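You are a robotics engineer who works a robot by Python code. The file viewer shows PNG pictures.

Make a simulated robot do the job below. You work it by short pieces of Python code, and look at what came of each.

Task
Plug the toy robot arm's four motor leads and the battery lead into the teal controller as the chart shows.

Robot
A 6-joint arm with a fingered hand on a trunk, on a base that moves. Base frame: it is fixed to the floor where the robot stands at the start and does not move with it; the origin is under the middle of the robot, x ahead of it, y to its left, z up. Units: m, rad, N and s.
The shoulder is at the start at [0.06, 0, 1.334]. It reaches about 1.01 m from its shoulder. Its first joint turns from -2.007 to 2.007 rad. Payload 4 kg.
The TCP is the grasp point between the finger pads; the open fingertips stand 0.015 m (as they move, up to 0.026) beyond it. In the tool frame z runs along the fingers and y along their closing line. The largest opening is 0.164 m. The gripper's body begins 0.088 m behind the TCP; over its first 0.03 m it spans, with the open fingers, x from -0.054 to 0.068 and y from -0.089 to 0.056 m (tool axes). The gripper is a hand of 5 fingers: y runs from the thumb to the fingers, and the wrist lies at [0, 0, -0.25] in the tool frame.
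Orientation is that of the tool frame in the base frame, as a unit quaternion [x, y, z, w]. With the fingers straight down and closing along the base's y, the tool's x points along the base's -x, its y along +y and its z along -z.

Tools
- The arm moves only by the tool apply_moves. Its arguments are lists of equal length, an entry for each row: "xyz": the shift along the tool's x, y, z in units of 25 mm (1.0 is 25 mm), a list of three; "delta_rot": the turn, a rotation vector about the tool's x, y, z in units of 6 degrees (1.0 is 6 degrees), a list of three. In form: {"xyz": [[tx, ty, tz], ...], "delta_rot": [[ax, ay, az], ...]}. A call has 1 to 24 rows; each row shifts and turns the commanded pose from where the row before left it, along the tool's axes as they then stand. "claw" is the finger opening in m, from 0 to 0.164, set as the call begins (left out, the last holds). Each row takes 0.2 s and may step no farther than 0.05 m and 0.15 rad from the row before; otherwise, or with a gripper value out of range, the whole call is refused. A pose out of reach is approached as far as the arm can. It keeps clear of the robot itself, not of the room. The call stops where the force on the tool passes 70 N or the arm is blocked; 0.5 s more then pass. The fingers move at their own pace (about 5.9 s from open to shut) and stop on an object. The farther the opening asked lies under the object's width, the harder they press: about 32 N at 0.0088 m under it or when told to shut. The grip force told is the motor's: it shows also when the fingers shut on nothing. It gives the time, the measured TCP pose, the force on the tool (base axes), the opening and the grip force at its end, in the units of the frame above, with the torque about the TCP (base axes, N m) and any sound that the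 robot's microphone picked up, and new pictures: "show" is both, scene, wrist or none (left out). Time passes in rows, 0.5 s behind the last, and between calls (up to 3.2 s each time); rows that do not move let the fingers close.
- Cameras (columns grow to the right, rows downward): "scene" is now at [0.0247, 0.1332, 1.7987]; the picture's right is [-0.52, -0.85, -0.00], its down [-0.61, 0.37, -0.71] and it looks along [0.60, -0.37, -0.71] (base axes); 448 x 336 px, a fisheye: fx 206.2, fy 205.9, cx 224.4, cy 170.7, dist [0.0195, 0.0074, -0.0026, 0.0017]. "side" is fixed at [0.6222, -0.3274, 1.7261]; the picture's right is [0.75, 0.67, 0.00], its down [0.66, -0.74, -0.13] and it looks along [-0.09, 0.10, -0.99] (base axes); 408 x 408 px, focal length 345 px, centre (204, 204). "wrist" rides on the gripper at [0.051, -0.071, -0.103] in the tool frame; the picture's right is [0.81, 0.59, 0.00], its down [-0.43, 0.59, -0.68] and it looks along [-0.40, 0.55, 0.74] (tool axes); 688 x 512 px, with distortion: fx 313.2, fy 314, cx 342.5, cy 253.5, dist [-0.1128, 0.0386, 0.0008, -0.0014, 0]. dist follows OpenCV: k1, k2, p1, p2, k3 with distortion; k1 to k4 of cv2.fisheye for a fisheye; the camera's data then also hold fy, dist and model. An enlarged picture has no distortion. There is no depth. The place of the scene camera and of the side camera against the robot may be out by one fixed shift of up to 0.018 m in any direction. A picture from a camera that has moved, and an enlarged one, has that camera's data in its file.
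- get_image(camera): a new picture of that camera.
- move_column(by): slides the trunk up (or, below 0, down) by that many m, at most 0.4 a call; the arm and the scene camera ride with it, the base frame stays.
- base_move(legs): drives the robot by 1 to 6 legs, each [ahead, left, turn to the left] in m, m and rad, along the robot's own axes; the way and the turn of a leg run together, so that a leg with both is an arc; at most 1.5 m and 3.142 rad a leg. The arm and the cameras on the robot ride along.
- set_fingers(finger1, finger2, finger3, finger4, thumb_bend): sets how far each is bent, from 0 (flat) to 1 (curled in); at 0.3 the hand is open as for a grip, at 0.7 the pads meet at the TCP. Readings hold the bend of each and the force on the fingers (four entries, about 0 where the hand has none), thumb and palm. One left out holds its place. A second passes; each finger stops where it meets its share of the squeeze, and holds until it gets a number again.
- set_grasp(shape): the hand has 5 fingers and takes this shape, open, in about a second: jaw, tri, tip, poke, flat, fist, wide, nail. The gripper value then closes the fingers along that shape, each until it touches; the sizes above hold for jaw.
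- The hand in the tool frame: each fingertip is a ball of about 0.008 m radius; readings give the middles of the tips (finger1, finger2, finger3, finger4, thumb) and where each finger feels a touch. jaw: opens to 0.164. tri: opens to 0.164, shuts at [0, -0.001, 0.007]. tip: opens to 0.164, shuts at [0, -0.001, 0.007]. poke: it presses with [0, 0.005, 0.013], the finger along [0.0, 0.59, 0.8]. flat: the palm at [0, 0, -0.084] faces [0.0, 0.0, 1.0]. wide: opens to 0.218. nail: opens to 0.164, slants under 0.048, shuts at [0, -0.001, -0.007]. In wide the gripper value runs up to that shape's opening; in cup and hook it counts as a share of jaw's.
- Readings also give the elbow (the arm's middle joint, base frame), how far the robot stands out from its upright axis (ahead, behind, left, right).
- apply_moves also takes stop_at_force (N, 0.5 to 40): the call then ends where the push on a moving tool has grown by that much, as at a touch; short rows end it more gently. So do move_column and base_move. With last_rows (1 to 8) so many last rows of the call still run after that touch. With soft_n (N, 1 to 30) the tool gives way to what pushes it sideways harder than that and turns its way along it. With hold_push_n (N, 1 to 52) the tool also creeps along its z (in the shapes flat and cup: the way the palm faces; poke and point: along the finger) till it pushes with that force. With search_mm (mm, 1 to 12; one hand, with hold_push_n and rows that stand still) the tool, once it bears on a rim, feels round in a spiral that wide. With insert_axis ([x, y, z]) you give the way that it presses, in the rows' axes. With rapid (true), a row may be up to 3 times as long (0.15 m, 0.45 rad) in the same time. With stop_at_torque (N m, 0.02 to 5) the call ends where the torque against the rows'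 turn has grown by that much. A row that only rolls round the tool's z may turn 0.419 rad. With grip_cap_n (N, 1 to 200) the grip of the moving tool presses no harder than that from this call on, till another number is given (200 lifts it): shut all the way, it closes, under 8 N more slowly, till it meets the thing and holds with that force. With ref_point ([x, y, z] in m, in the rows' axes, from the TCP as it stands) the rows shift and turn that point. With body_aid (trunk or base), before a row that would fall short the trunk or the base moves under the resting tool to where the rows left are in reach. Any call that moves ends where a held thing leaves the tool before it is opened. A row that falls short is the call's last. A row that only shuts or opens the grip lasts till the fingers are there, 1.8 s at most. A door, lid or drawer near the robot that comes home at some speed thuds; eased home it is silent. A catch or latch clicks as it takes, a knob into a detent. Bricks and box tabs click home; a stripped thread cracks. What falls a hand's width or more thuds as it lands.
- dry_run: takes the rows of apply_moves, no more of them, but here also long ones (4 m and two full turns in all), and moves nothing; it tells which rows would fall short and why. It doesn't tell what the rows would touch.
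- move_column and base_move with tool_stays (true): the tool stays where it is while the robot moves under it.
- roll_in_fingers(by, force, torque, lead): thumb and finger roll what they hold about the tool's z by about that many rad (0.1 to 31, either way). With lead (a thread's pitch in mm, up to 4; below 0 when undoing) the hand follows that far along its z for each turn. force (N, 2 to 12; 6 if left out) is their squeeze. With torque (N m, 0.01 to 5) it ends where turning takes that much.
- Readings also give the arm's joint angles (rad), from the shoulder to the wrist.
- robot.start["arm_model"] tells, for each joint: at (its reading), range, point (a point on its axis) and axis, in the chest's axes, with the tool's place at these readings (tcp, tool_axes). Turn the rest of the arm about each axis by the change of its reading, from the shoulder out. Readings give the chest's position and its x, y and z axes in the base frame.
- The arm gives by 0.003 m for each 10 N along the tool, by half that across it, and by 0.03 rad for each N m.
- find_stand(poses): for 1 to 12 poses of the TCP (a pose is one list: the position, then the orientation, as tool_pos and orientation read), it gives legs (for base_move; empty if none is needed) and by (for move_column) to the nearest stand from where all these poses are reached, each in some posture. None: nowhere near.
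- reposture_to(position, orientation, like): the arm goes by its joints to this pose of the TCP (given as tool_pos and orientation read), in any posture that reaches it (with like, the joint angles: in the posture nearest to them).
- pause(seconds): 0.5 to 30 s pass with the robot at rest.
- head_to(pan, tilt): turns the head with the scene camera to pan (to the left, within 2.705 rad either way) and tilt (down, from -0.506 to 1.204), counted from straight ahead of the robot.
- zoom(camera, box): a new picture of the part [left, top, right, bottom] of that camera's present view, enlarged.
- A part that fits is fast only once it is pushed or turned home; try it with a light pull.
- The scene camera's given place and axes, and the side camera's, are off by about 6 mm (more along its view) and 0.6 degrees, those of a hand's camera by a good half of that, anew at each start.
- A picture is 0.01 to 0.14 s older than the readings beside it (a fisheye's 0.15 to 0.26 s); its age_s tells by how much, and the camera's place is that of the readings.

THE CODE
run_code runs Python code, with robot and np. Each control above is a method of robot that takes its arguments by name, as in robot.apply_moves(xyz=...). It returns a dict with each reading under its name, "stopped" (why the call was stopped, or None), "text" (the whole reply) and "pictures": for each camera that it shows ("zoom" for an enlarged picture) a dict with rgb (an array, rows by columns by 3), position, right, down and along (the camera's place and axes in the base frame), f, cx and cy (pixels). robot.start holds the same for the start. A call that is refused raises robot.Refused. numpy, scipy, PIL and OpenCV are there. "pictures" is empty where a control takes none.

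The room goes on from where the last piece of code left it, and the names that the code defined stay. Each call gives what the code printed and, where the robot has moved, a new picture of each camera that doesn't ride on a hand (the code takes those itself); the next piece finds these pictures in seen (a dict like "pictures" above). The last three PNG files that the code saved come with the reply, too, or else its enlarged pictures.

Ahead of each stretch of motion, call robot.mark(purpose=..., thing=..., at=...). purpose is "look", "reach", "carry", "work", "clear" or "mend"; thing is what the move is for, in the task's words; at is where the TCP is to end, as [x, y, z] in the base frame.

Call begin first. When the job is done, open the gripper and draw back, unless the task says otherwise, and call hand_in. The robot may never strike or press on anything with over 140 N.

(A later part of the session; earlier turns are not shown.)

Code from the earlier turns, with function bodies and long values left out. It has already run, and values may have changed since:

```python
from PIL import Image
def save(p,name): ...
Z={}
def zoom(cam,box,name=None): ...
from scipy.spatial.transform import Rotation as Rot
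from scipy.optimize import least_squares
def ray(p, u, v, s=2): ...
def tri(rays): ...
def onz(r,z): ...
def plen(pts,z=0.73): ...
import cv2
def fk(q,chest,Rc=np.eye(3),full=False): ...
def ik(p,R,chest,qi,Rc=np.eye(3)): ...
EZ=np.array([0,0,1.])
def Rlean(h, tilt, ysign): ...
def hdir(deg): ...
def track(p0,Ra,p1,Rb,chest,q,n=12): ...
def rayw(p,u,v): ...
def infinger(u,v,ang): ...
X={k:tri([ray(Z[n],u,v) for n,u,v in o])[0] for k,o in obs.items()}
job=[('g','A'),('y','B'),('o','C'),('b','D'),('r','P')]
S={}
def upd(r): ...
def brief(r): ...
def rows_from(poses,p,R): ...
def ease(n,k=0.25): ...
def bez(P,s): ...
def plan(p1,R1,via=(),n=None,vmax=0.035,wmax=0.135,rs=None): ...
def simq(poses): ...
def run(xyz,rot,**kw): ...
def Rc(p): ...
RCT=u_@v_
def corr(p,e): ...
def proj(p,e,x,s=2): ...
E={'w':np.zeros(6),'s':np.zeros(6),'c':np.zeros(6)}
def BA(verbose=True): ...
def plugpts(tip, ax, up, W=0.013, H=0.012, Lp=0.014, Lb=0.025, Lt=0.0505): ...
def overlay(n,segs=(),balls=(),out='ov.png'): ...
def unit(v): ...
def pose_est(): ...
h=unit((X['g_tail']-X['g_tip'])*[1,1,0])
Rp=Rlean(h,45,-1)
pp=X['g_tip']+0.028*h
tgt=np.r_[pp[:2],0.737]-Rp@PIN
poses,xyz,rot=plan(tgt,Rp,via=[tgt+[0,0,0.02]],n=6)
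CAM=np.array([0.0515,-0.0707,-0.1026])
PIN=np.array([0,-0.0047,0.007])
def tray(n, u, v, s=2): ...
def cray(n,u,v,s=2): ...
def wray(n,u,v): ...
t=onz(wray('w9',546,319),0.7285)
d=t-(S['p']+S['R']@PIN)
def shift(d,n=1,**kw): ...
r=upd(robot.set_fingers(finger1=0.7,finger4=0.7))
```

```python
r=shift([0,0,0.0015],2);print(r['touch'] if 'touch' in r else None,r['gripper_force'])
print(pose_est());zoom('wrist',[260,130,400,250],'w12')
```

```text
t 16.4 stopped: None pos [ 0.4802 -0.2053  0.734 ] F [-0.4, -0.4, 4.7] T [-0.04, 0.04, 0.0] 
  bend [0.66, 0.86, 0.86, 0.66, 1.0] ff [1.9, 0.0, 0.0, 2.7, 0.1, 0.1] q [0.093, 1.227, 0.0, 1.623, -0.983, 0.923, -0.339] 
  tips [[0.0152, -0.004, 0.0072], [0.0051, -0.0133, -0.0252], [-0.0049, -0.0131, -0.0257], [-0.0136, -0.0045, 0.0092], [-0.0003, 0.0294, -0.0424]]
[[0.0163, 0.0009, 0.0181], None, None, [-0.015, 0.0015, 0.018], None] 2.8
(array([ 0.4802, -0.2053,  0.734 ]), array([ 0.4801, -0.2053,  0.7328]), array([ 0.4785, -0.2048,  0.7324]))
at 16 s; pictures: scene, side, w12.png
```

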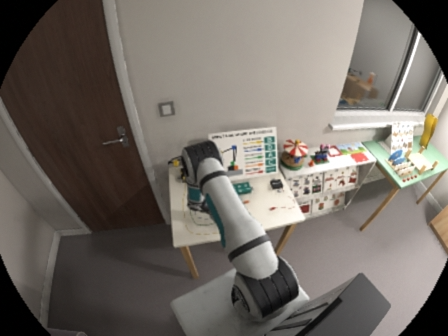

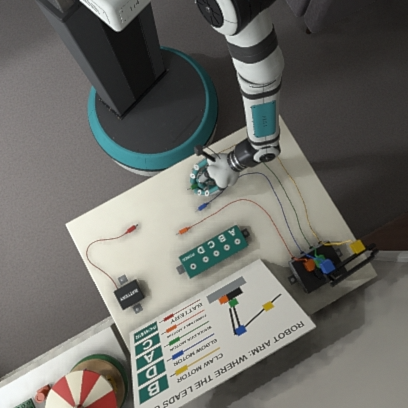

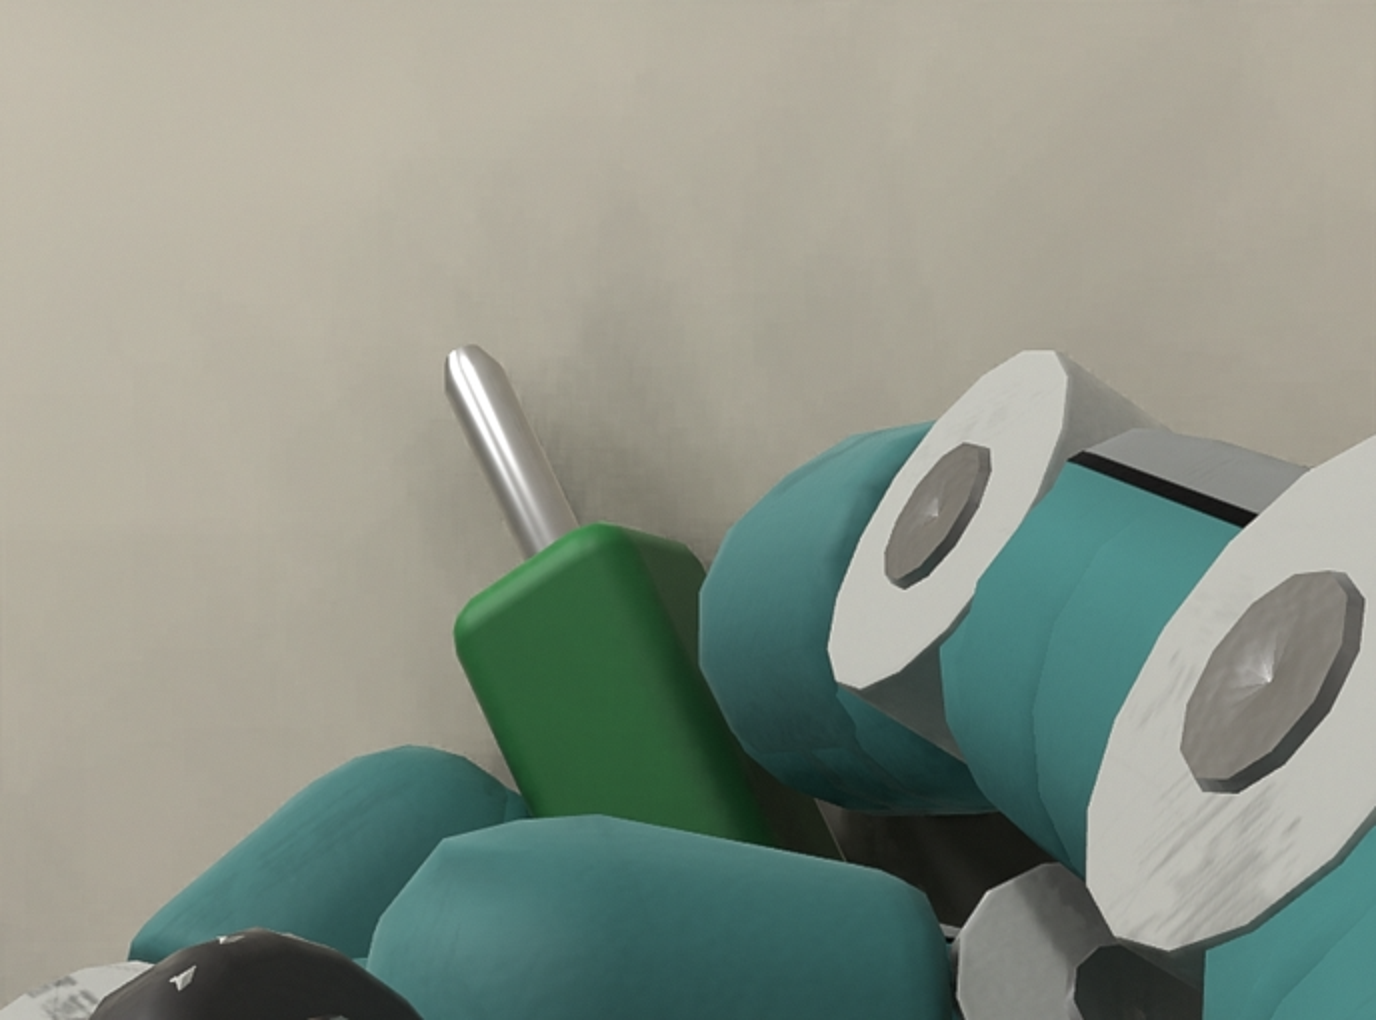

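```python
r=shift([0,0,0.001],2);print(r.get('touch'),r['gripper_force'])
r=upd(robot.set_fingers(finger1=0.75,finger4=0.75));brief(r);print(r.get('touch'),r['gripper_force'])
print(pose_est());zoom('wrist',[260,130,400,250],'w13')
```

```text
t 16.8 stopped: None pos [ 0.4803 -0.2056  0.7342] F [-0.7, -0.4, 4.4] T [-0.02, 0.02, -0.01] 
  bend [0.66, 0.86, 0.86, 0.66, 1.0] ff [1.6, 0.0, 0.0, 2.4, 0.1, 0.0] q [0.094, 1.225, 0.0, 1.623, -0.983, 0.923, -0.339] 
  tips [[0.0152, -0.004, 0.0072], [0.0051, -0.0133, -0.0252], [-0.0049, -0.0131, -0.0257], [-0.0148, -0.0031, 0.0091], [0.0005, 0.0288, -0.0415]]
[[0.0163, 0.0009, 0.0181], None, None, [-0.0161, 0.0011, 0.018], None] 2.7
t 17.7 stopped: None pos [ 0.4805 -0.2055  0.7341] F [0.02, -0.34, 3.36] T [-0.01, -0.02, 0.0] 
  bend [0.68, 0.86, 0.86, 0.68, 1.0] ff [9.6, 0.0, 0.0, 10.8, 0.1, 0.0] q [0.094, 1.225, 0.0, 1.623, -0.983, 0.923, -0.339] 
  tips [[0.012, -0.002, 0.0067], [0.0051, -0.0133, -0.0252], [-0.0049, -0.0131, -0.0257], [-0.0114, -0.0016, 0.0069], [0.0005, 0.0288, -0.0415]]
[[0.0071, -0.0012, 0.0077], None, None, [-0.0067, -0.0008, 0.0095], None] 10.1
(array([ 0.4805, -0.2055,  0.7341]), array([ 0.4809, -0.2058,  0.7336]), array([ 0.4788, -0.2049,  0.7325]))
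at 18 s; pictures: scene, side, w13.png
```

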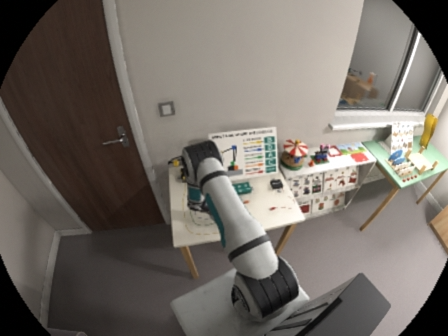

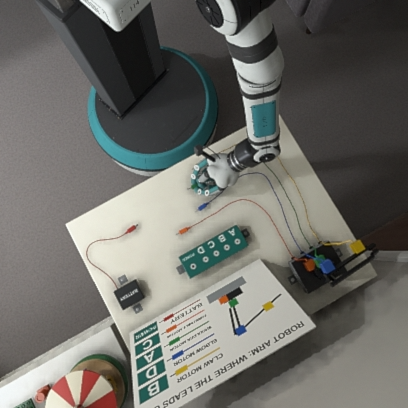

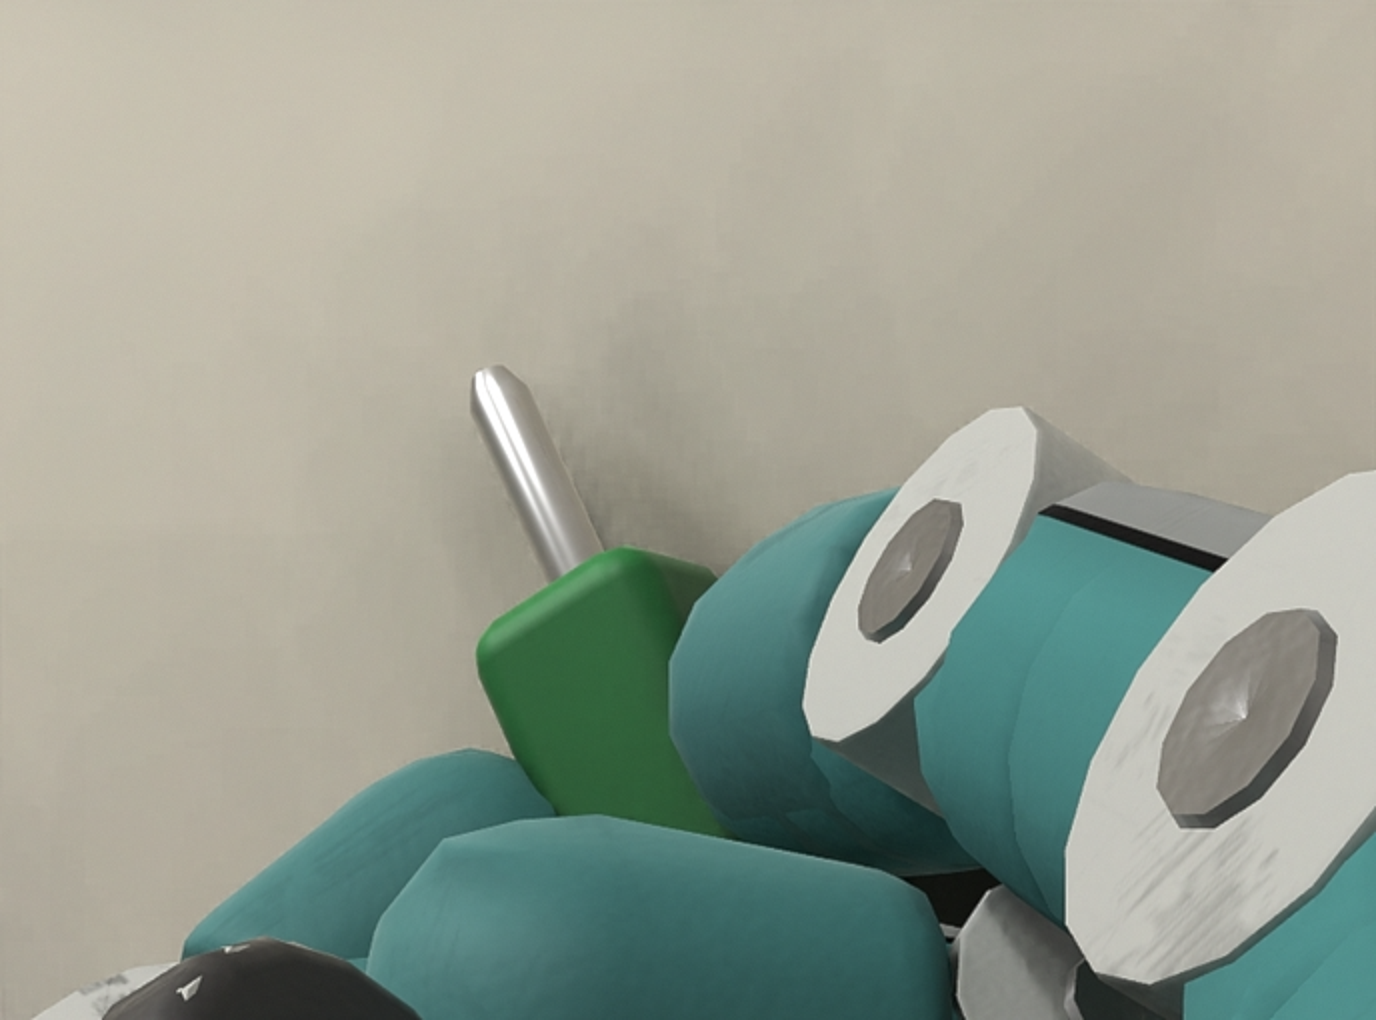

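```python
robot.mark(purpose='carry',thing='green shoulder motor lead plug',at=(X['A']+[0,0,0.035]).tolist())
poses,xyz,rot=plan(S['p']+[0,0,0.03]+0.004*h,S['R'],n=6)
r=run(xyz,rot);print(r.get('touch'),r['gripper_force'])
print(pose_est());zoom('wrist',[260,130,400,250],'w14');zoom('side',[175,145,245,215],'s7');save(S['w'],'w.png')
```

```text
t 19.1 stopped: stopped in row 6: the held thing left the tool; the commanded pose is now the measured one pos [ 0.4818 -0.2021  0.7604] F [-0.5, -0.1, 0.8] T [-0.02, -0.03, 0.0] 
  bend [0.71, 0.86, 0.86, 0.71, 1.0] ff [0.1, 0.0, 0.0, 0.0, 0.0, 0.0] q [0.089, 1.152, 0.0, 1.677, -0.965, 0.934, -0.36] 
  tips [[0.0057, -0.0018, 0.0039], [0.0051, -0.0133, -0.0252], [-0.0049, -0.0131, -0.0257], [-0.0065, -0.0016, 0.0056], [-0.0001, 0.0284, -0.0422]]
None 0.1
(array([ 0.4818, -0.2021,  0.7604]), array([ 0.4812, -0.203 ,  0.7612]), array([ 0.4819, -0.2019,  0.7606]))
at 19 s; pictures: scene, side, w14.png, s7.png, w.png
```

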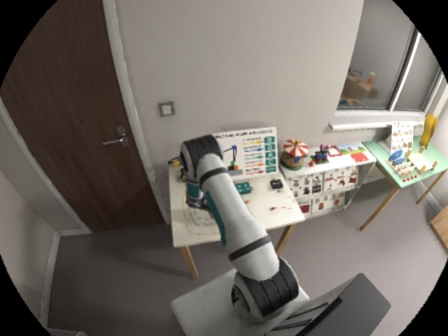

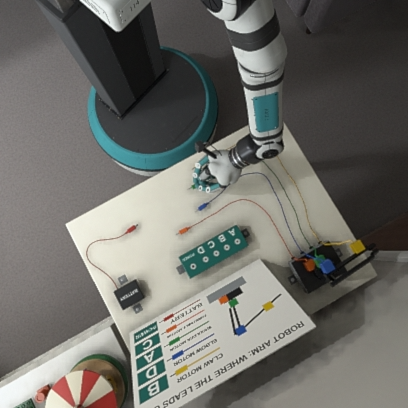

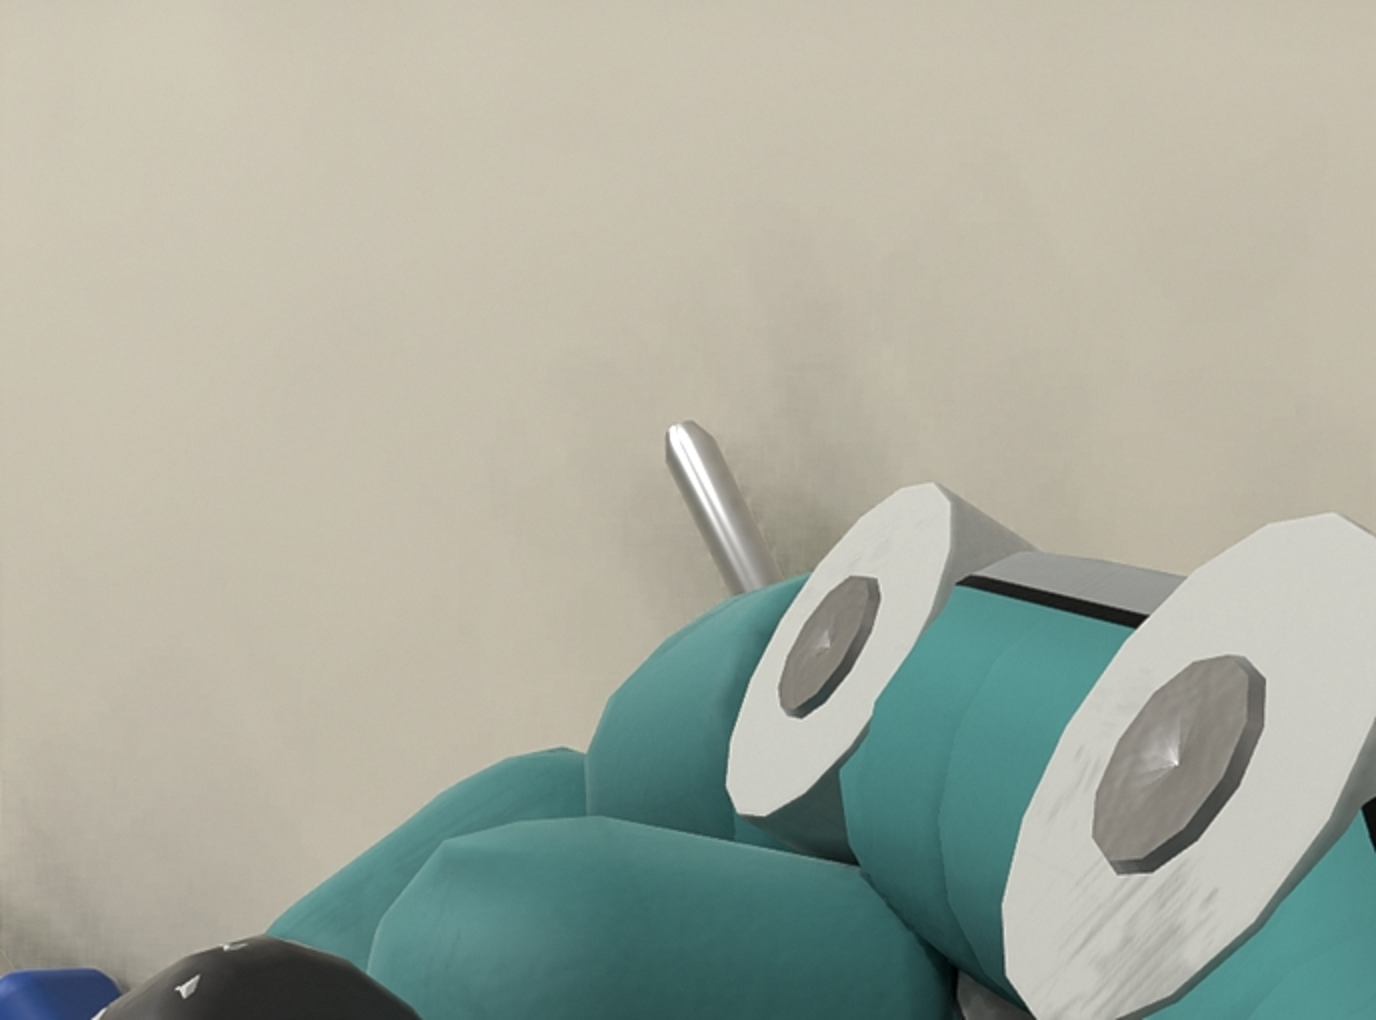

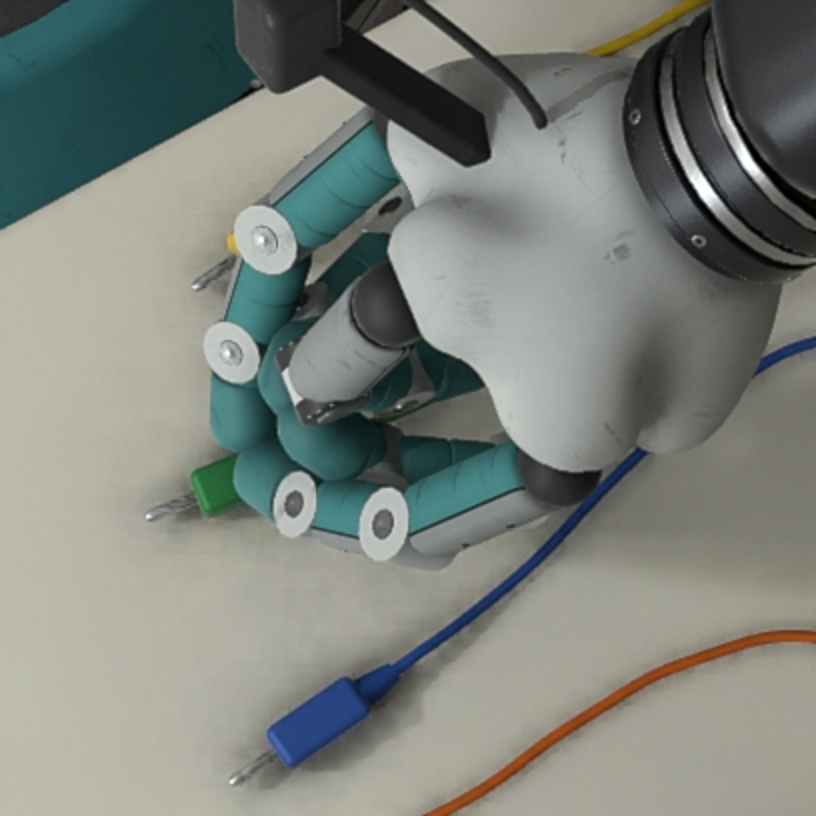

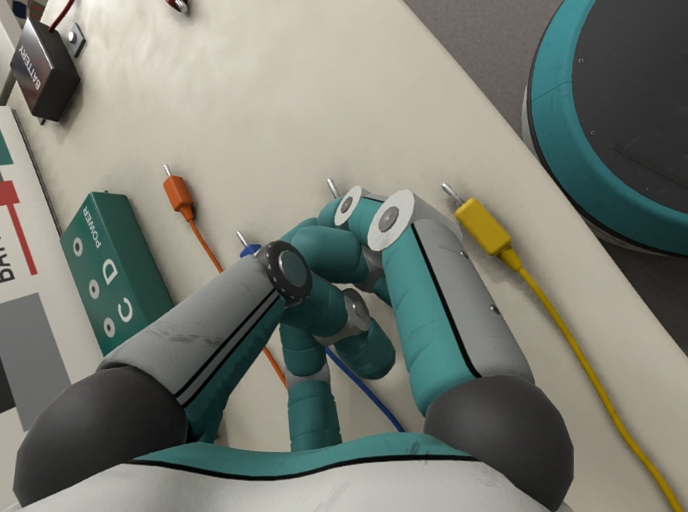

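```python
def contour(n,seed,sat=110):
    im=cv2.resize(Z[n]['rgb'],None,fx=2,fy=2,interpolation=cv2.INTER_CUBIC);hsv=cv2.cvtColor(im,cv2.COLOR_RGB2HSV).astype(int)
    h0=hsv[seed[1],seed[0],0];dh=np.abs((hsv[...,0]-h0+90)%180-90)
    m=((hsv[...,1]>sat)&(dh<12)).astype(np.uint8);m=cv2.morphologyEx(m,cv2.MORPH_CLOSE,np.ones((7,7),np.uint8))
    k,l=cv2.connectedComponents(m);m=(l==l[seed[1],seed[0]]).astype(np.uint8)
    return max(cv2.findContours(m,cv2.RETR_EXTERNAL,cv2.CHAIN_APPROX_NONE)[0],key=len)[:,0,:]+0.5
def sdf_plug(P,W,H,rr,a,b,Lt=0.0505,r1=0.004,r2=0.0025):
    # P in the plug frame: x from the tip to the tail, y side, z up
    q=np.abs(P-np.array([(a+b)/2,0,0]))-np.array([(b-a)/2,W/2,H/2])+rr
    d1=np.linalg.norm(np.maximum(q,0),axis=-1)+np.minimum(q.max(-1),0)-rr
    rad=np.hypot(P[...,1],P[...,2])-(r1+(r2-r1)*(P[...,0]-b)/(Lt-b))
    d2=np.maximum(rad,np.maximum(b-P[...,0],P[...,0]-Lt))
    return np.minimum(d1,d2)
views=[('w6','g',(680,520)),('w8','o',(340,330)),('w1','o',(930,360)),('w2','g',(705,490))]
data=[]
for n,c,seed in views:
    C=contour(n,seed,95)[::6];rs=[cray(n,*x) for x in C];o=rs[0][0];D=np.array([x[1] for x in rs])
    ax=unit((X[c+'_tail']-X[c+'_tip'])*[1,1,0]);B=np.c_[ax,np.cross(EZ,ax),EZ]
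    o=B.T@(o-X[c+'_tip']);D=D@B;t0=-o[2]/D[:,2];keep=(o[0]+t0*D[:,0])<0.046
    data.append((o,D[keep],t0[keep]))
ts=np.linspace(-0.02,0.02,161)
def f(x):
    res=[]
    for i,(o,D,t0) in enumerate(data):
        dx,dy,da=x[7+3*i:10+3*i]
        P=o+D[:,None,:]*(t0[:,None]+ts)[...,None];P=P+[dx,dy,0];P[...,1]+=da*(P[...,0]-0.025)*50
        res.append(sdf_plug(P,*x[:5],r1=x[5],r2=x[6]).min(1)*1000);res.append([dx*300,dy*300,da*300])
    return np.concatenate(res)
s=least_squares(f,np.r_[0.012,0.011,0.0015,0.0145,0.039,0.004,0.0025,np.zeros(12)],x_scale=0.001,loss='soft_l1',f_scale=0.1)
print(s.x*1000,np.median(np.abs(s.fun)))
```

```text
[ 9.2521 11.82   -2.3594 15.2041 39.4953  3.8403  2.5625  0.2151  0.7826 -0.7004 -0.3932 -0.4682  0.3891  0.5756  0.0459 -0.6513 -0.2567  0.4346 -0.2817] 0.16616659129275796
at 19 s; pictures: none, as the robot has not moved
```

```python
def sect(n,c,pts):
    ax=unit((X[c+'_tail']-X[c+'_tip'])*[1,1,0]);B=np.c_[ax,np.cross(EZ,ax),EZ];out=[]
    for u,v in pts:
        o,d=cray(n,u,v);o=B.T@(o-X[c+'_tip']);d=unit((B.T@d)[1:]);out.append((o[1]*d[1]-o[2]*d[0])*1000)
    print(n,'angle',np.degrees(np.arctan2(d[0],-d[1])).round(1),np.array(out).round(2))
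sect('w6','g',[(535,437),(673,727),(700,350),(835,635),(737,362),(876,655),(570,270)])
sect('w8','o',[(247,255),(353,465),(318,180),(425,390),(420,197),(528,408),(280,125)])
sect('w10','g',[(472,615),(561,812),(655,525),(805,845),(722,530),(878,862),(520,420)])
sect('w5','r',[(632,515),(770,674),(708,485),(852,645),(742,438),(878,598),(868,685)])
sect('s3','o',[(78,158),(137,127),(92,197),(153,165),(50,197)])
def crop(n,box,out,k=3):
    im=Image.fromarray(Z[n]['rgb']);im=im.resize((im.width*2,im.height*2),Image.BICUBIC).crop(box);im.resize((im.width*k,im.height*k),Image.BICUBIC).save(out)
crop('w8',(300,330,580,600),'k1.png');crop('w5',(580,350,800,570),'k2.png',4)
zoom('wrist',[425,170,540,285],'w15')
```

```text
w6 angle -16.6 [ 6.86  6.97 -5.1  -4.77 -6.87 -6.51  0.12]
w8 angle -41.3 [ 7.28  7.12 -0.58 -0.69 -7.48 -7.51  0.18]
w10 angle -23.5 [ 6.74  6.74 -4.42 -4.48 -7.62 -7.63 -0.1 ]
w5 angle 35.7 [-7.08 -6.98  1.15  2.04  7.18  7.63  0.54]
s3 angle 4.2 [-5.79 -6.01  5.93  5.72  0.48]
at 19 s; pictures: k1.png, k2.png, w15.png
```

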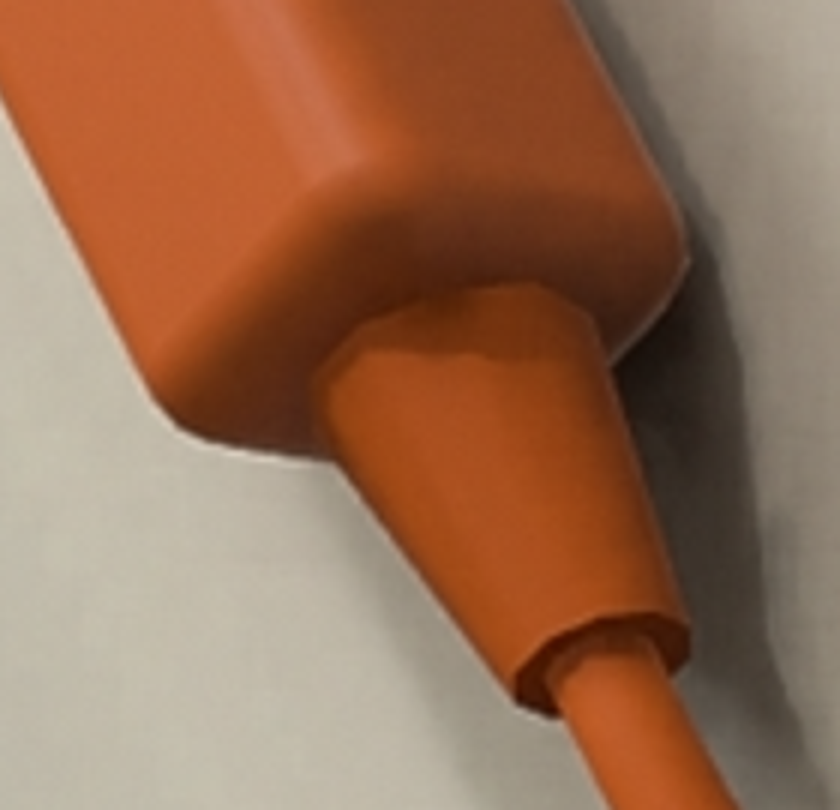

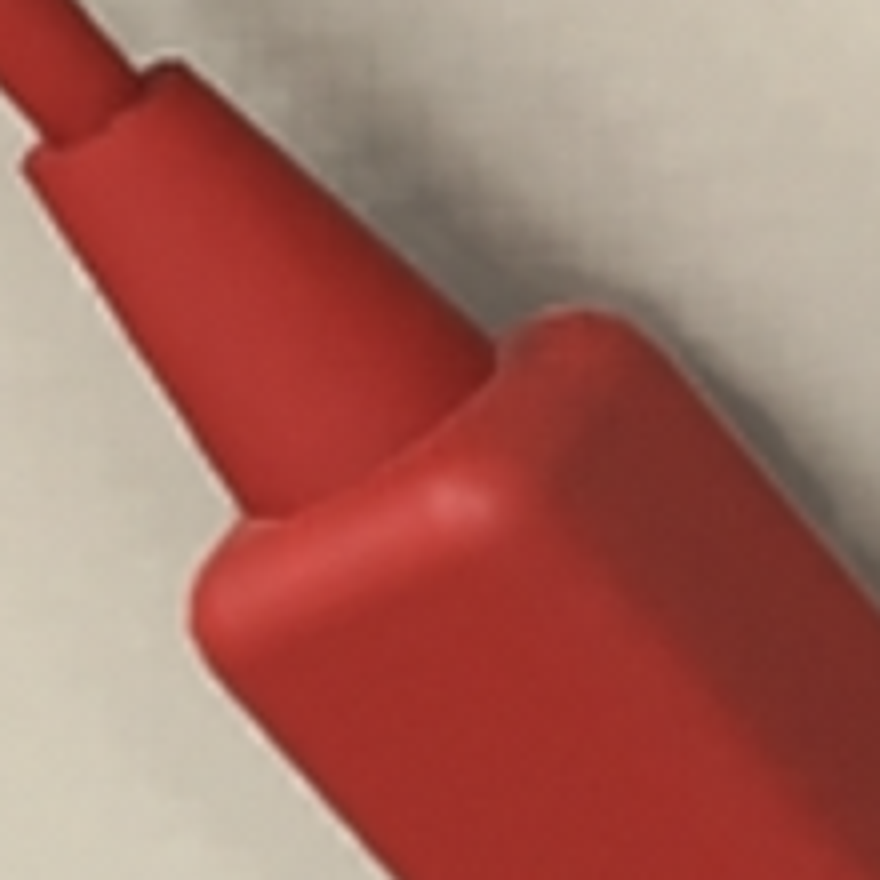

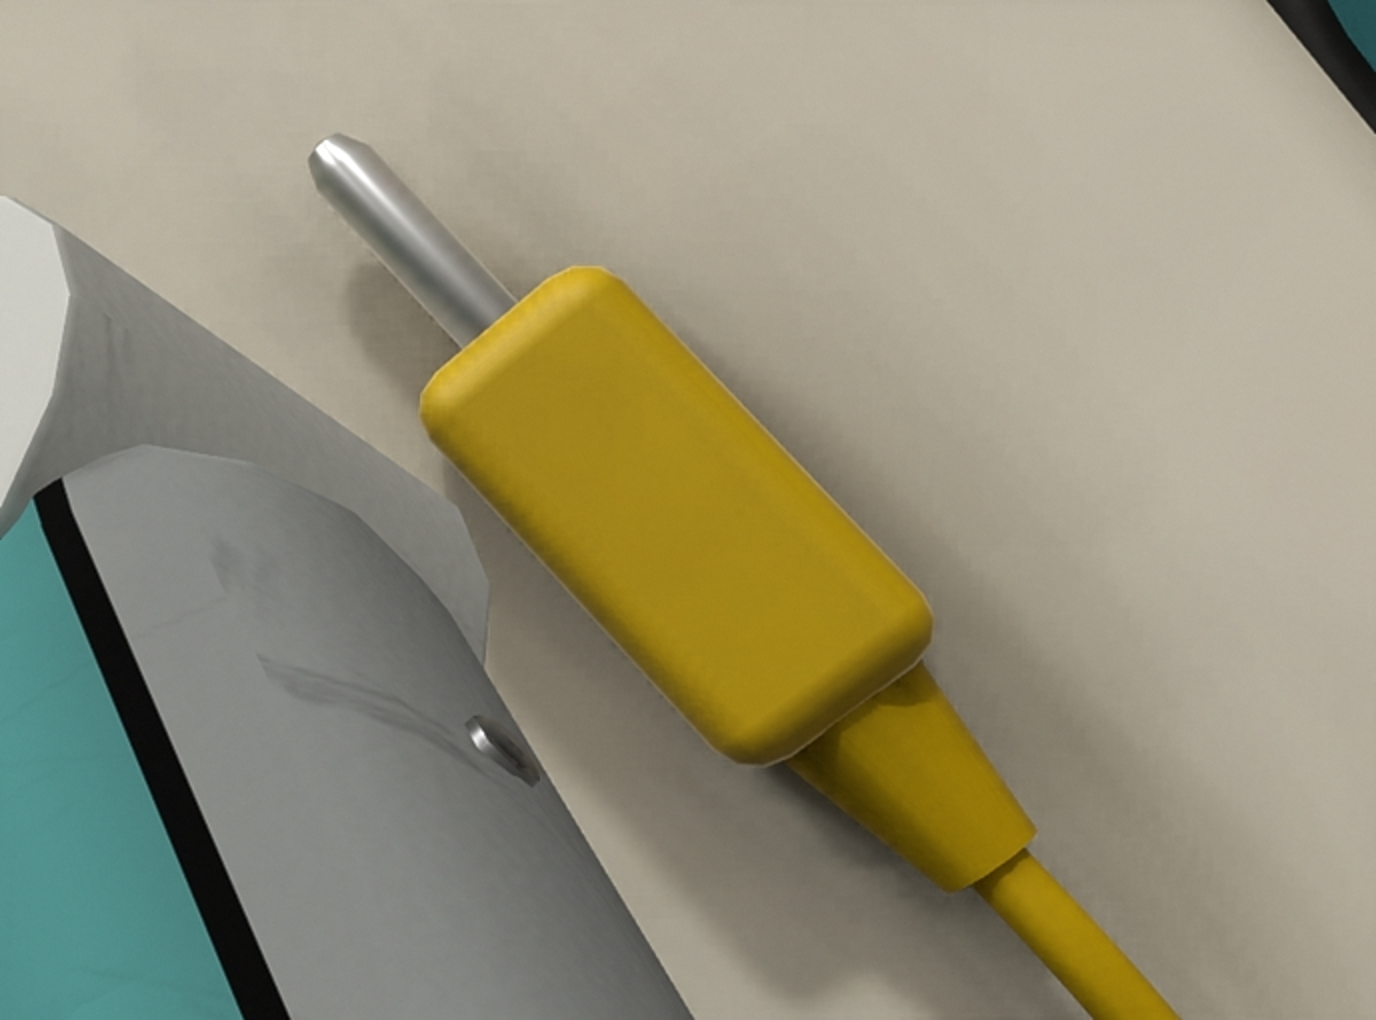

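```python
def toT(x):return S['R'].T@(x-S['p'])
for nm,a,b in [('f1 dip',(828,645),(230,352)),('f1 pip',(1178,765),(264,240))]:
    x,e=tri([wray('w14',*a),cray('s7',*b)]);x=toT(x);print(nm,x,e,'r',x@hdir(-18),'lat',x@hdir(72))
def onplane(r,nn,c):
    o,d=r;return o+d*(c-o@nn)/(d@nn)
zoom('wrist',[250,215,420,345],'w16');zoom('wrist',[10,330,230,512],'w17')
for lat in [-0.009,-0.0105]:
  for n,a,b in [('w9',(1000,422),None),('w13',(905,570),(1247,718)),('w14',(828,645),(1178,765))]:
    for px in (a,b):
        if px: x=onplane(tray(n,*px),hdir(72),lat);print(lat,n,round(x@hdir(-18),4),round(x[2],4))
```

```text
f1 dip [ 0.0176 -0.0149 -0.0119] [np.float64(0.8), np.float64(0.8)] r 0.021327322842532474 lat -0.00878234014194471
f1 pip [ 0.0346 -0.0204 -0.0403] [np.float64(0.8), np.float64(0.8)] r 0.039214192463145 lat -0.008711709208940164
-0.009 w9 0.0332 -0.0119
-0.009 w13 0.0268 -0.0147
-0.009 w13 0.0422 -0.0429
-0.009 w14 0.0215 -0.0137
-0.009 w14 0.0393 -0.042
-0.0105 w9 0.0348 -0.0158
-0.0105 w13 0.0286 -0.0184
-0.0105 w13 0.0433 -0.0455
-0.0105 w14 0.0235 -0.0175
-0.0105 w14 0.0405 -0.0447
at 19 s; pictures: w16.png, w17.png
```

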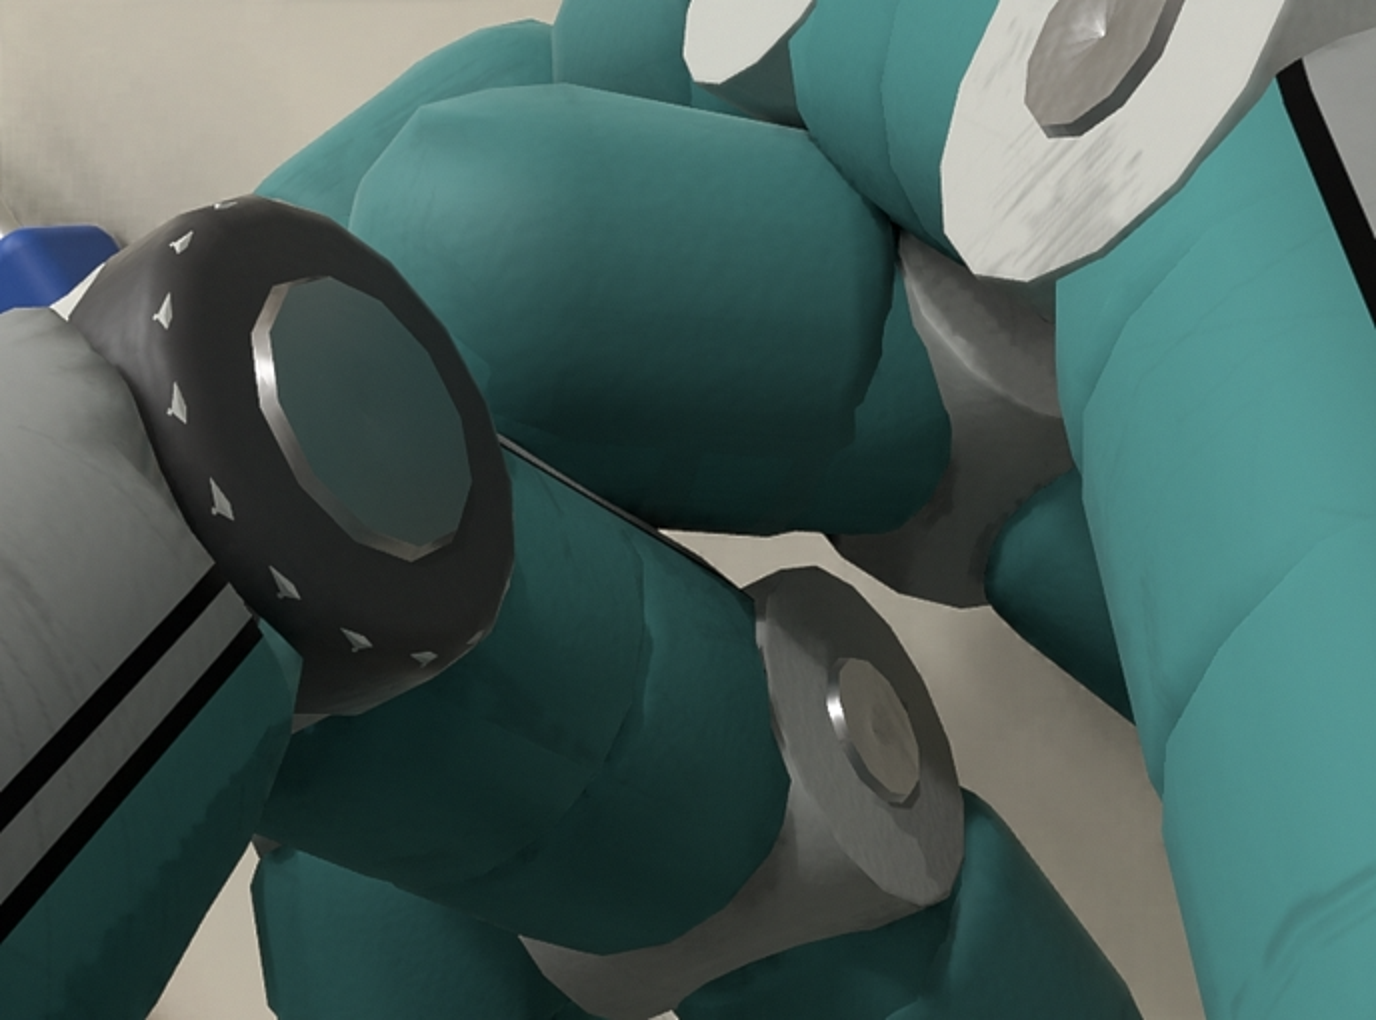

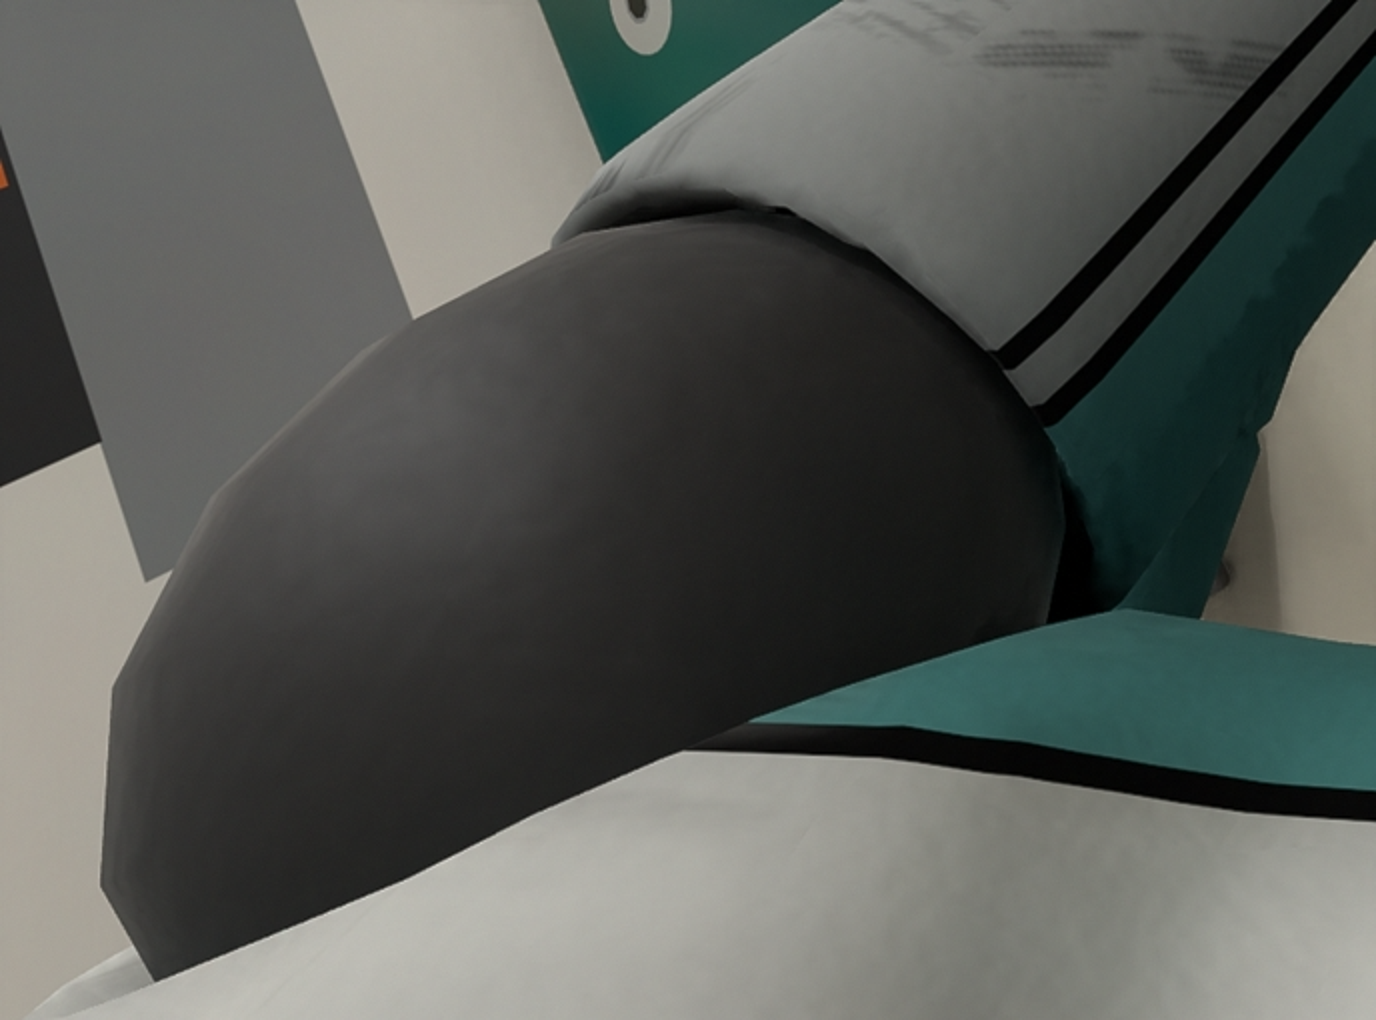

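```python
for nm,px in [('th pip',(368,410)),('th dip',(880,728))]:print(nm,onplane(tray('w16',*px),np.array([1,0,0]),0.009))
def Rz(d):return Rot.from_euler('z',d,degrees=True).as_matrix()
for taz in [198,126,54]:
  for chest in [np.array([0,0,1.203]),np.array([0,0,1.12])]:
    p=S['p'];R=S['R'];q,e=ik(p,R,chest,np.array(S['r']['joint angles']))
    print('taz',taz,chest)
    for c,s in job:
        hh=unit((X[c+'_tail']-X[c+'_tip'])*[1,1,0])
        pp=X[c+'_tail']-0.022*hh;Rp=Rlean(hh,60,-1)@Rz(90-taz)
        Q=track(p,R,pp,Rp,chest,q,16);
        p=X[s]+[0,0,0.02];R=Rlean(hdir(-145),30,1)@Rz(90-taz)
        Q2=track(pp+[0,0,0.06],Rp,p,R,chest,Q[-1,:7],16);print('  ',c,Q[-1].round(2),' ins',Q2[-1].round(2),np.abs(Q2[:,5]).min().round(2));q=Q2[-1,:7]
```

```text
th pip [ 0.009  -0.0269 -0.0495]
th dip [ 0.009   0.0041 -0.0432]
taz 198 [0.    0.    1.203]
   g [ 0.04  1.4   0.    1.43 -1.01  1.19 -2.19  0.  ]  ins [ 0.56  1.2   0.    1.32  0.92  0.62 -3.83  0.  ] 0.48
   y [-0.13  1.33  0.    1.71 -1.18  1.08 -2.    0.  ]  ins [ 0.62  1.22  0.    1.27  0.88  0.66 -3.83  0.  ] 0.39
   o [ 0.23  1.49  0.    1.18 -1.2   1.17 -2.4   0.  ]  ins [ 0.67  1.24  0.    1.22  0.84  0.7  -3.83  0.  ] 0.57
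   b [ 0.07  1.41  0.    1.38 -1.23  1.14 -2.26  0.  ]  ins [ 0.72  1.27  0.    1.15  0.79  0.75 -3.82  0.  ] 0.5
   r [ 1.12  1.91  0.    0.21  0.62  1.8  -1.28  0.02]  ins [ 0.78  2.23  0.   -0.65  0.52  1.47 -3.3   0.  ] 1.47
taz 198 [0.   0.   1.12]
   g [ 0.04  1.18  0.    1.62 -1.    1.21 -2.22  0.  ]  ins [ 0.56  1.02  0.    1.42  0.84  0.67 -3.73  0.  ] 0.58
   y [-0.13  1.1   0.    1.89 -1.15  1.1  -2.05  0.  ]  ins [ 0.62  1.04  0.    1.38  0.81  0.71 -3.74  0.  ] 0.49
   o [ 0.23  1.26  0.    1.38 -1.19  1.18 -2.42  0.  ]  ins [ 0.67  1.06  0.    1.33  0.78  0.75 -3.75  0.  ] 0.65
   b [ 0.07  1.19  0.    1.57 -1.21  1.15 -2.3   0.  ]  ins [ 0.72  1.09  0.    1.27  0.75  0.8  -3.75  0.  ] 0.59
   r [ 1.11  1.82  0.    0.21  0.64  1.95 -1.22  0.  ]  ins [ 0.78  2.18  0.   -0.77  0.51  1.62 -3.22  0.  ] 1.62
taz 126 [0.    0.    1.203]
   g [ 0.04  1.4   0.    1.43 -1.01  1.19 -0.93  0.  ]  ins [ 0.56  1.2   0.    1.32  0.92  0.62 -2.57  0.  ] 0.48
   y [-0.13  1.33  0.    1.71 -1.18  1.08 -0.74  0.  ]  ins [ 0.62  1.22  0.    1.27  0.88  0.66 -2.57  0.  ] 0.39
   o [ 0.23  1.49  0.    1.18 -1.2   1.17 -1.15  0.  ]  ins [ 0.67  1.24  0.    1.22  0.84  0.7  -2.57  0.  ] 0.57
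   b [ 0.07  1.41  0.    1.38 -1.23  1.14 -1.01  0.  ]  ins [ 0.72  1.27  0.    1.15  0.79  0.75 -2.56  0.  ] 0.5
   r [ 1.12  1.91  0.    0.21  0.62  1.8  -0.02  0.02]  ins [ 0.78  1.32  0.    1.06  0.74  0.81 -2.55  0.  ] 0.81
taz 126 [0.   0.   1.12]
   g [ 0.04  1.18  0.    1.62 -1.    1.21 -0.97  0.  ]  ins [ 0.56  1.02  0.    1.42  0.84  0.67 -2.47  0.  ] 0.58
   y [-0.13  1.1   0.    1.89 -1.15  1.1  -0.79  0.  ]  ins [ 0.62  1.04  0.    1.38  0.81  0.71 -2.49  0.  ] 0.49
   o [ 0.23  1.26  0.    1.38 -1.19  1.18 -1.17  0.  ]  ins [ 0.67  1.06  0.    1.33  0.78  0.75 -2.49  0.  ] 0.65
   b [ 0.07  1.19  0.    1.57 -1.21  1.15 -1.04  0.  ]  ins [ 0.72  1.09  0.    1.27  0.75  0.8  -2.5   0.  ] 0.59
   r [1.11 1.82 0.   0.21 0.64 1.95 0.04 0.  ]  ins [ 0.78  2.18  0.   -0.77  0.51  1.62 -1.96  0.  ] 1.62
taz 54 [0.    0.    1.203]
   g [ 0.04  1.4   0.    1.43 -1.01  1.19  0.32  0.  ]  ins [ 0.56  1.2   0.    1.32  0.92  0.62 -1.31  0.  ] 0.48
   y [-0.13  1.33  0.    1.71 -1.18  1.08  0.51  0.  ]  ins [ 0.62  1.22  0.    1.27  0.88  0.66 -1.32  0.  ] 0.39
   o [ 0.23  1.49  0.    1.18 -1.2   1.17  0.11  0.  ]  ins [ 0.67  1.24  0.    1.22  0.84  0.7  -1.31  0.  ] 0.57
   b [ 0.07  1.41  0.    1.38 -1.23  1.14  0.25  0.  ]  ins [ 0.72  1.27  0.    1.15  0.79  0.75 -1.31  0.  ] 0.5
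   r [1.12 1.91 0.   0.21 0.62 1.8  1.24 0.02]  ins [ 0.78  1.32  0.    1.06  0.74  0.81 -1.3   0.  ] 0.81
taz 54 [0.   0.   1.12]
   g [ 0.04  1.18  0.    1.62 -1.    1.21  0.29  0.  ]  ins [ 0.56  1.02  0.    1.42  0.84  0.67 -1.22  0.  ] 0.58
   y [-0.13  1.1   0.    1.89 -1.15  1.1   0.46  0.  ]  ins [ 0.62  1.04  0.    1.38  0.81  0.71 -1.23  0.  ] 0.49
   o [ 0.23  1.26  0.    1.38 -1.19  1.18  0.09  0.  ]  ins [ 0.67  1.06  0.    1.33  0.78  0.75 -1.24  0.  ] 0.65
   b [ 0.07  1.19  0.    1.57 -1.21  1.15  0.22  0.  ]  ins [ 0.72  1.09  0.    1.27  0.75  0.8  -1.24  0.  ] 0.59
   r [1.11 1.82 0.   0.21 0.64 1.95 1.3  0.  ]  ins [ 0.78  2.18  0.   -0.77  0.51  1.62 -0.7   0.  ] 1.62
at 19 s; pictures: none, as the robot has not moved
```

```python
TAZ=54;TD=hdir(TAZ);LD=hdir(TAZ-90)      # tail-side direction and pinch axis (toward finger1) in the tool frame
PIN=0.004*TD+[0,0,0.007]
def Rpick(h,t=60):return Rlean(h,t,-1)@Rz(90-TAZ)
def Rins(az,a=30):return Rlean(hdir(az),a,1)@Rz(90-TAZ)
gt=onz(wray('w14',678,424),0.7285);gb=onz(wray('w14',760,588),0.7285);print(gt,onz(cray('s7',146,518),0.7285),np.degrees(np.arctan2(*(gb-gt)[[1,0]])))
h=unit(gb-gt);pp=gt+0.028*h;Rp=Rpick(h)
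robot.mark(purpose='mend',thing='green shoulder motor lead plug',at=(np.r_[pp[:2],0.730]-Rp@PIN).tolist())
tgt=np.r_[pp[:2],0.765]-Rp@PIN
poses,xyz,rot=plan(tgt,Rp)
r=run(xyz,rot)
r=upd(robot.set_fingers(finger1=0.62,finger2=0.66,finger3=0.62,finger4=0.62,thumb_bend=0.62));brief(r)
print(pose_est());save(S['w'],'w.png')
```

```text
[ 0.4694 -0.2353  0.7285] [ 0.4686 -0.2358  0.7285] 65.23086609475082
t 20.9 stopped: None pos [ 0.4825 -0.2066  0.7743] F [0.6, -0.8, 0.0] T [-0.02, 0.01, 0.02] 
  bend [0.71, 0.86, 0.86, 0.71, 1.0] ff [0.0, 0.0, 0.1, 0.0, 0.0, 0.0] q [0.023, 1.269, 0.0, 1.552, -1.019, 1.197, 0.316] 
  tips [[0.0057, -0.0018, 0.0039], [0.0051, -0.0133, -0.0252], [-0.0049, -0.0131, -0.0257], [-0.0065, -0.0016, 0.0056], [-0.0001, 0.0284, -0.0422]]
t 22.1 stopped: None pos [ 0.4823 -0.2067  0.7741] F [-0.02, -0.02, 0.19] T [0.01, 0.0, -0.03] 
  bend [0.62, 0.7, 0.64, 0.62, 0.69] ff [0.0, 0.1, 0.0, 0.0, 0.1, 0.2] q [0.023, 1.269, 0.0, 1.552, -1.021, 1.196, 0.314] 
  tips [[0.0229, -0.0082, 0.0058], [0.0071, 0.0089, 0.0019], [-0.0128, 0.0167, 0.0052], [-0.0229, -0.0074, 0.0063], [-0.0011, -0.0142, 0.001]]
(array([ 0.4823, -0.2067,  0.7741]), array([ 0.483 , -0.2077,  0.7738]), array([ 0.4823, -0.2058,  0.7729]))
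at 22 s; pictures: scene, side, w.png
```

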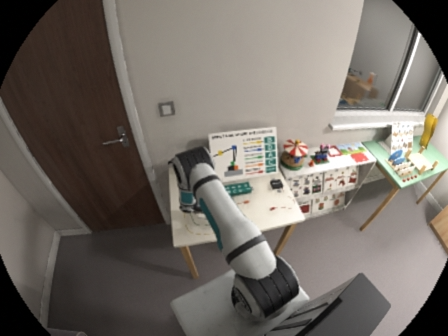

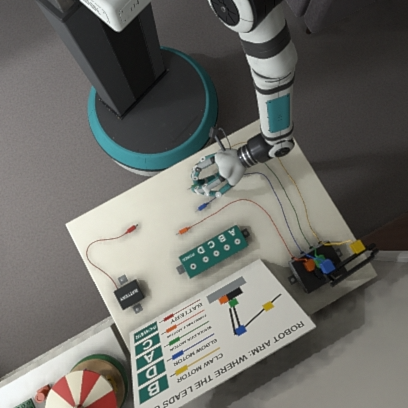

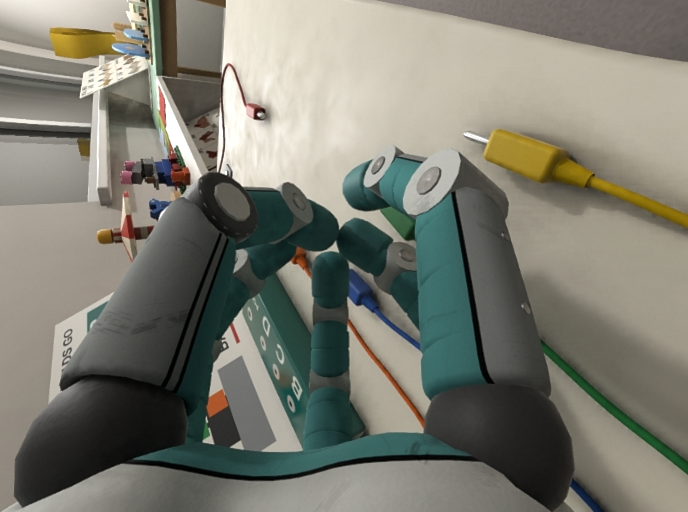

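```python
r=upd(robot.set_fingers(finger2=1.0));brief(r)
r=upd(robot.set_fingers(finger4=0.87,thumb_bend=0.87));brief(r)
print(pose_est());save(S['w'],'w.png');zoom('side',[175,135,255,215],'s8')
```

```text
t 23.4 stopped: None pos [ 0.4823 -0.2067  0.7741] F [0.08, -0.27, 0.06] T [0.02, 0.0, 0.0] 
  bend [0.62, 0.93, 0.62, 0.62, 0.62] ff [0.0, 0.0, 0.0, 0.0, 0.0, 0.0] q [0.023, 1.271, 0.0, 1.552, -1.021, 1.196, 0.314] 
  tips [[0.0229, -0.0082, 0.0058], [-0.0128, -0.0178, -0.0335], [-0.016, 0.0199, 0.0054], [-0.0229, -0.0074, 0.0063], [0.0001, -0.0233, 0.0074]]
t 24.6 stopped: None pos [ 0.4823 -0.2067  0.7741] F [0.21, -0.01, -0.11] T [-0.02, -0.02, -0.01] 
  bend [0.62, 1.0, 0.62, 0.74, 0.78] ff [0.0, 0.0, 0.0, 0.1, 0.0, 0.0] q [0.023, 1.271, 0.0, 1.552, -1.021, 1.196, 0.314] 
  tips [[0.0229, -0.0082, 0.0058], [-0.0115, -0.0174, -0.0467], [-0.016, 0.0199, 0.0054], [-0.01, 0.0085, -0.0039], [0.0006, 0.0084, -0.0066]]
(array([ 0.4823, -0.2067,  0.7741]), array([ 0.4821, -0.2076,  0.773 ]), array([ 0.4824, -0.2058,  0.7729]))
at 25 s; pictures: scene, side, w.png, s8.png
```

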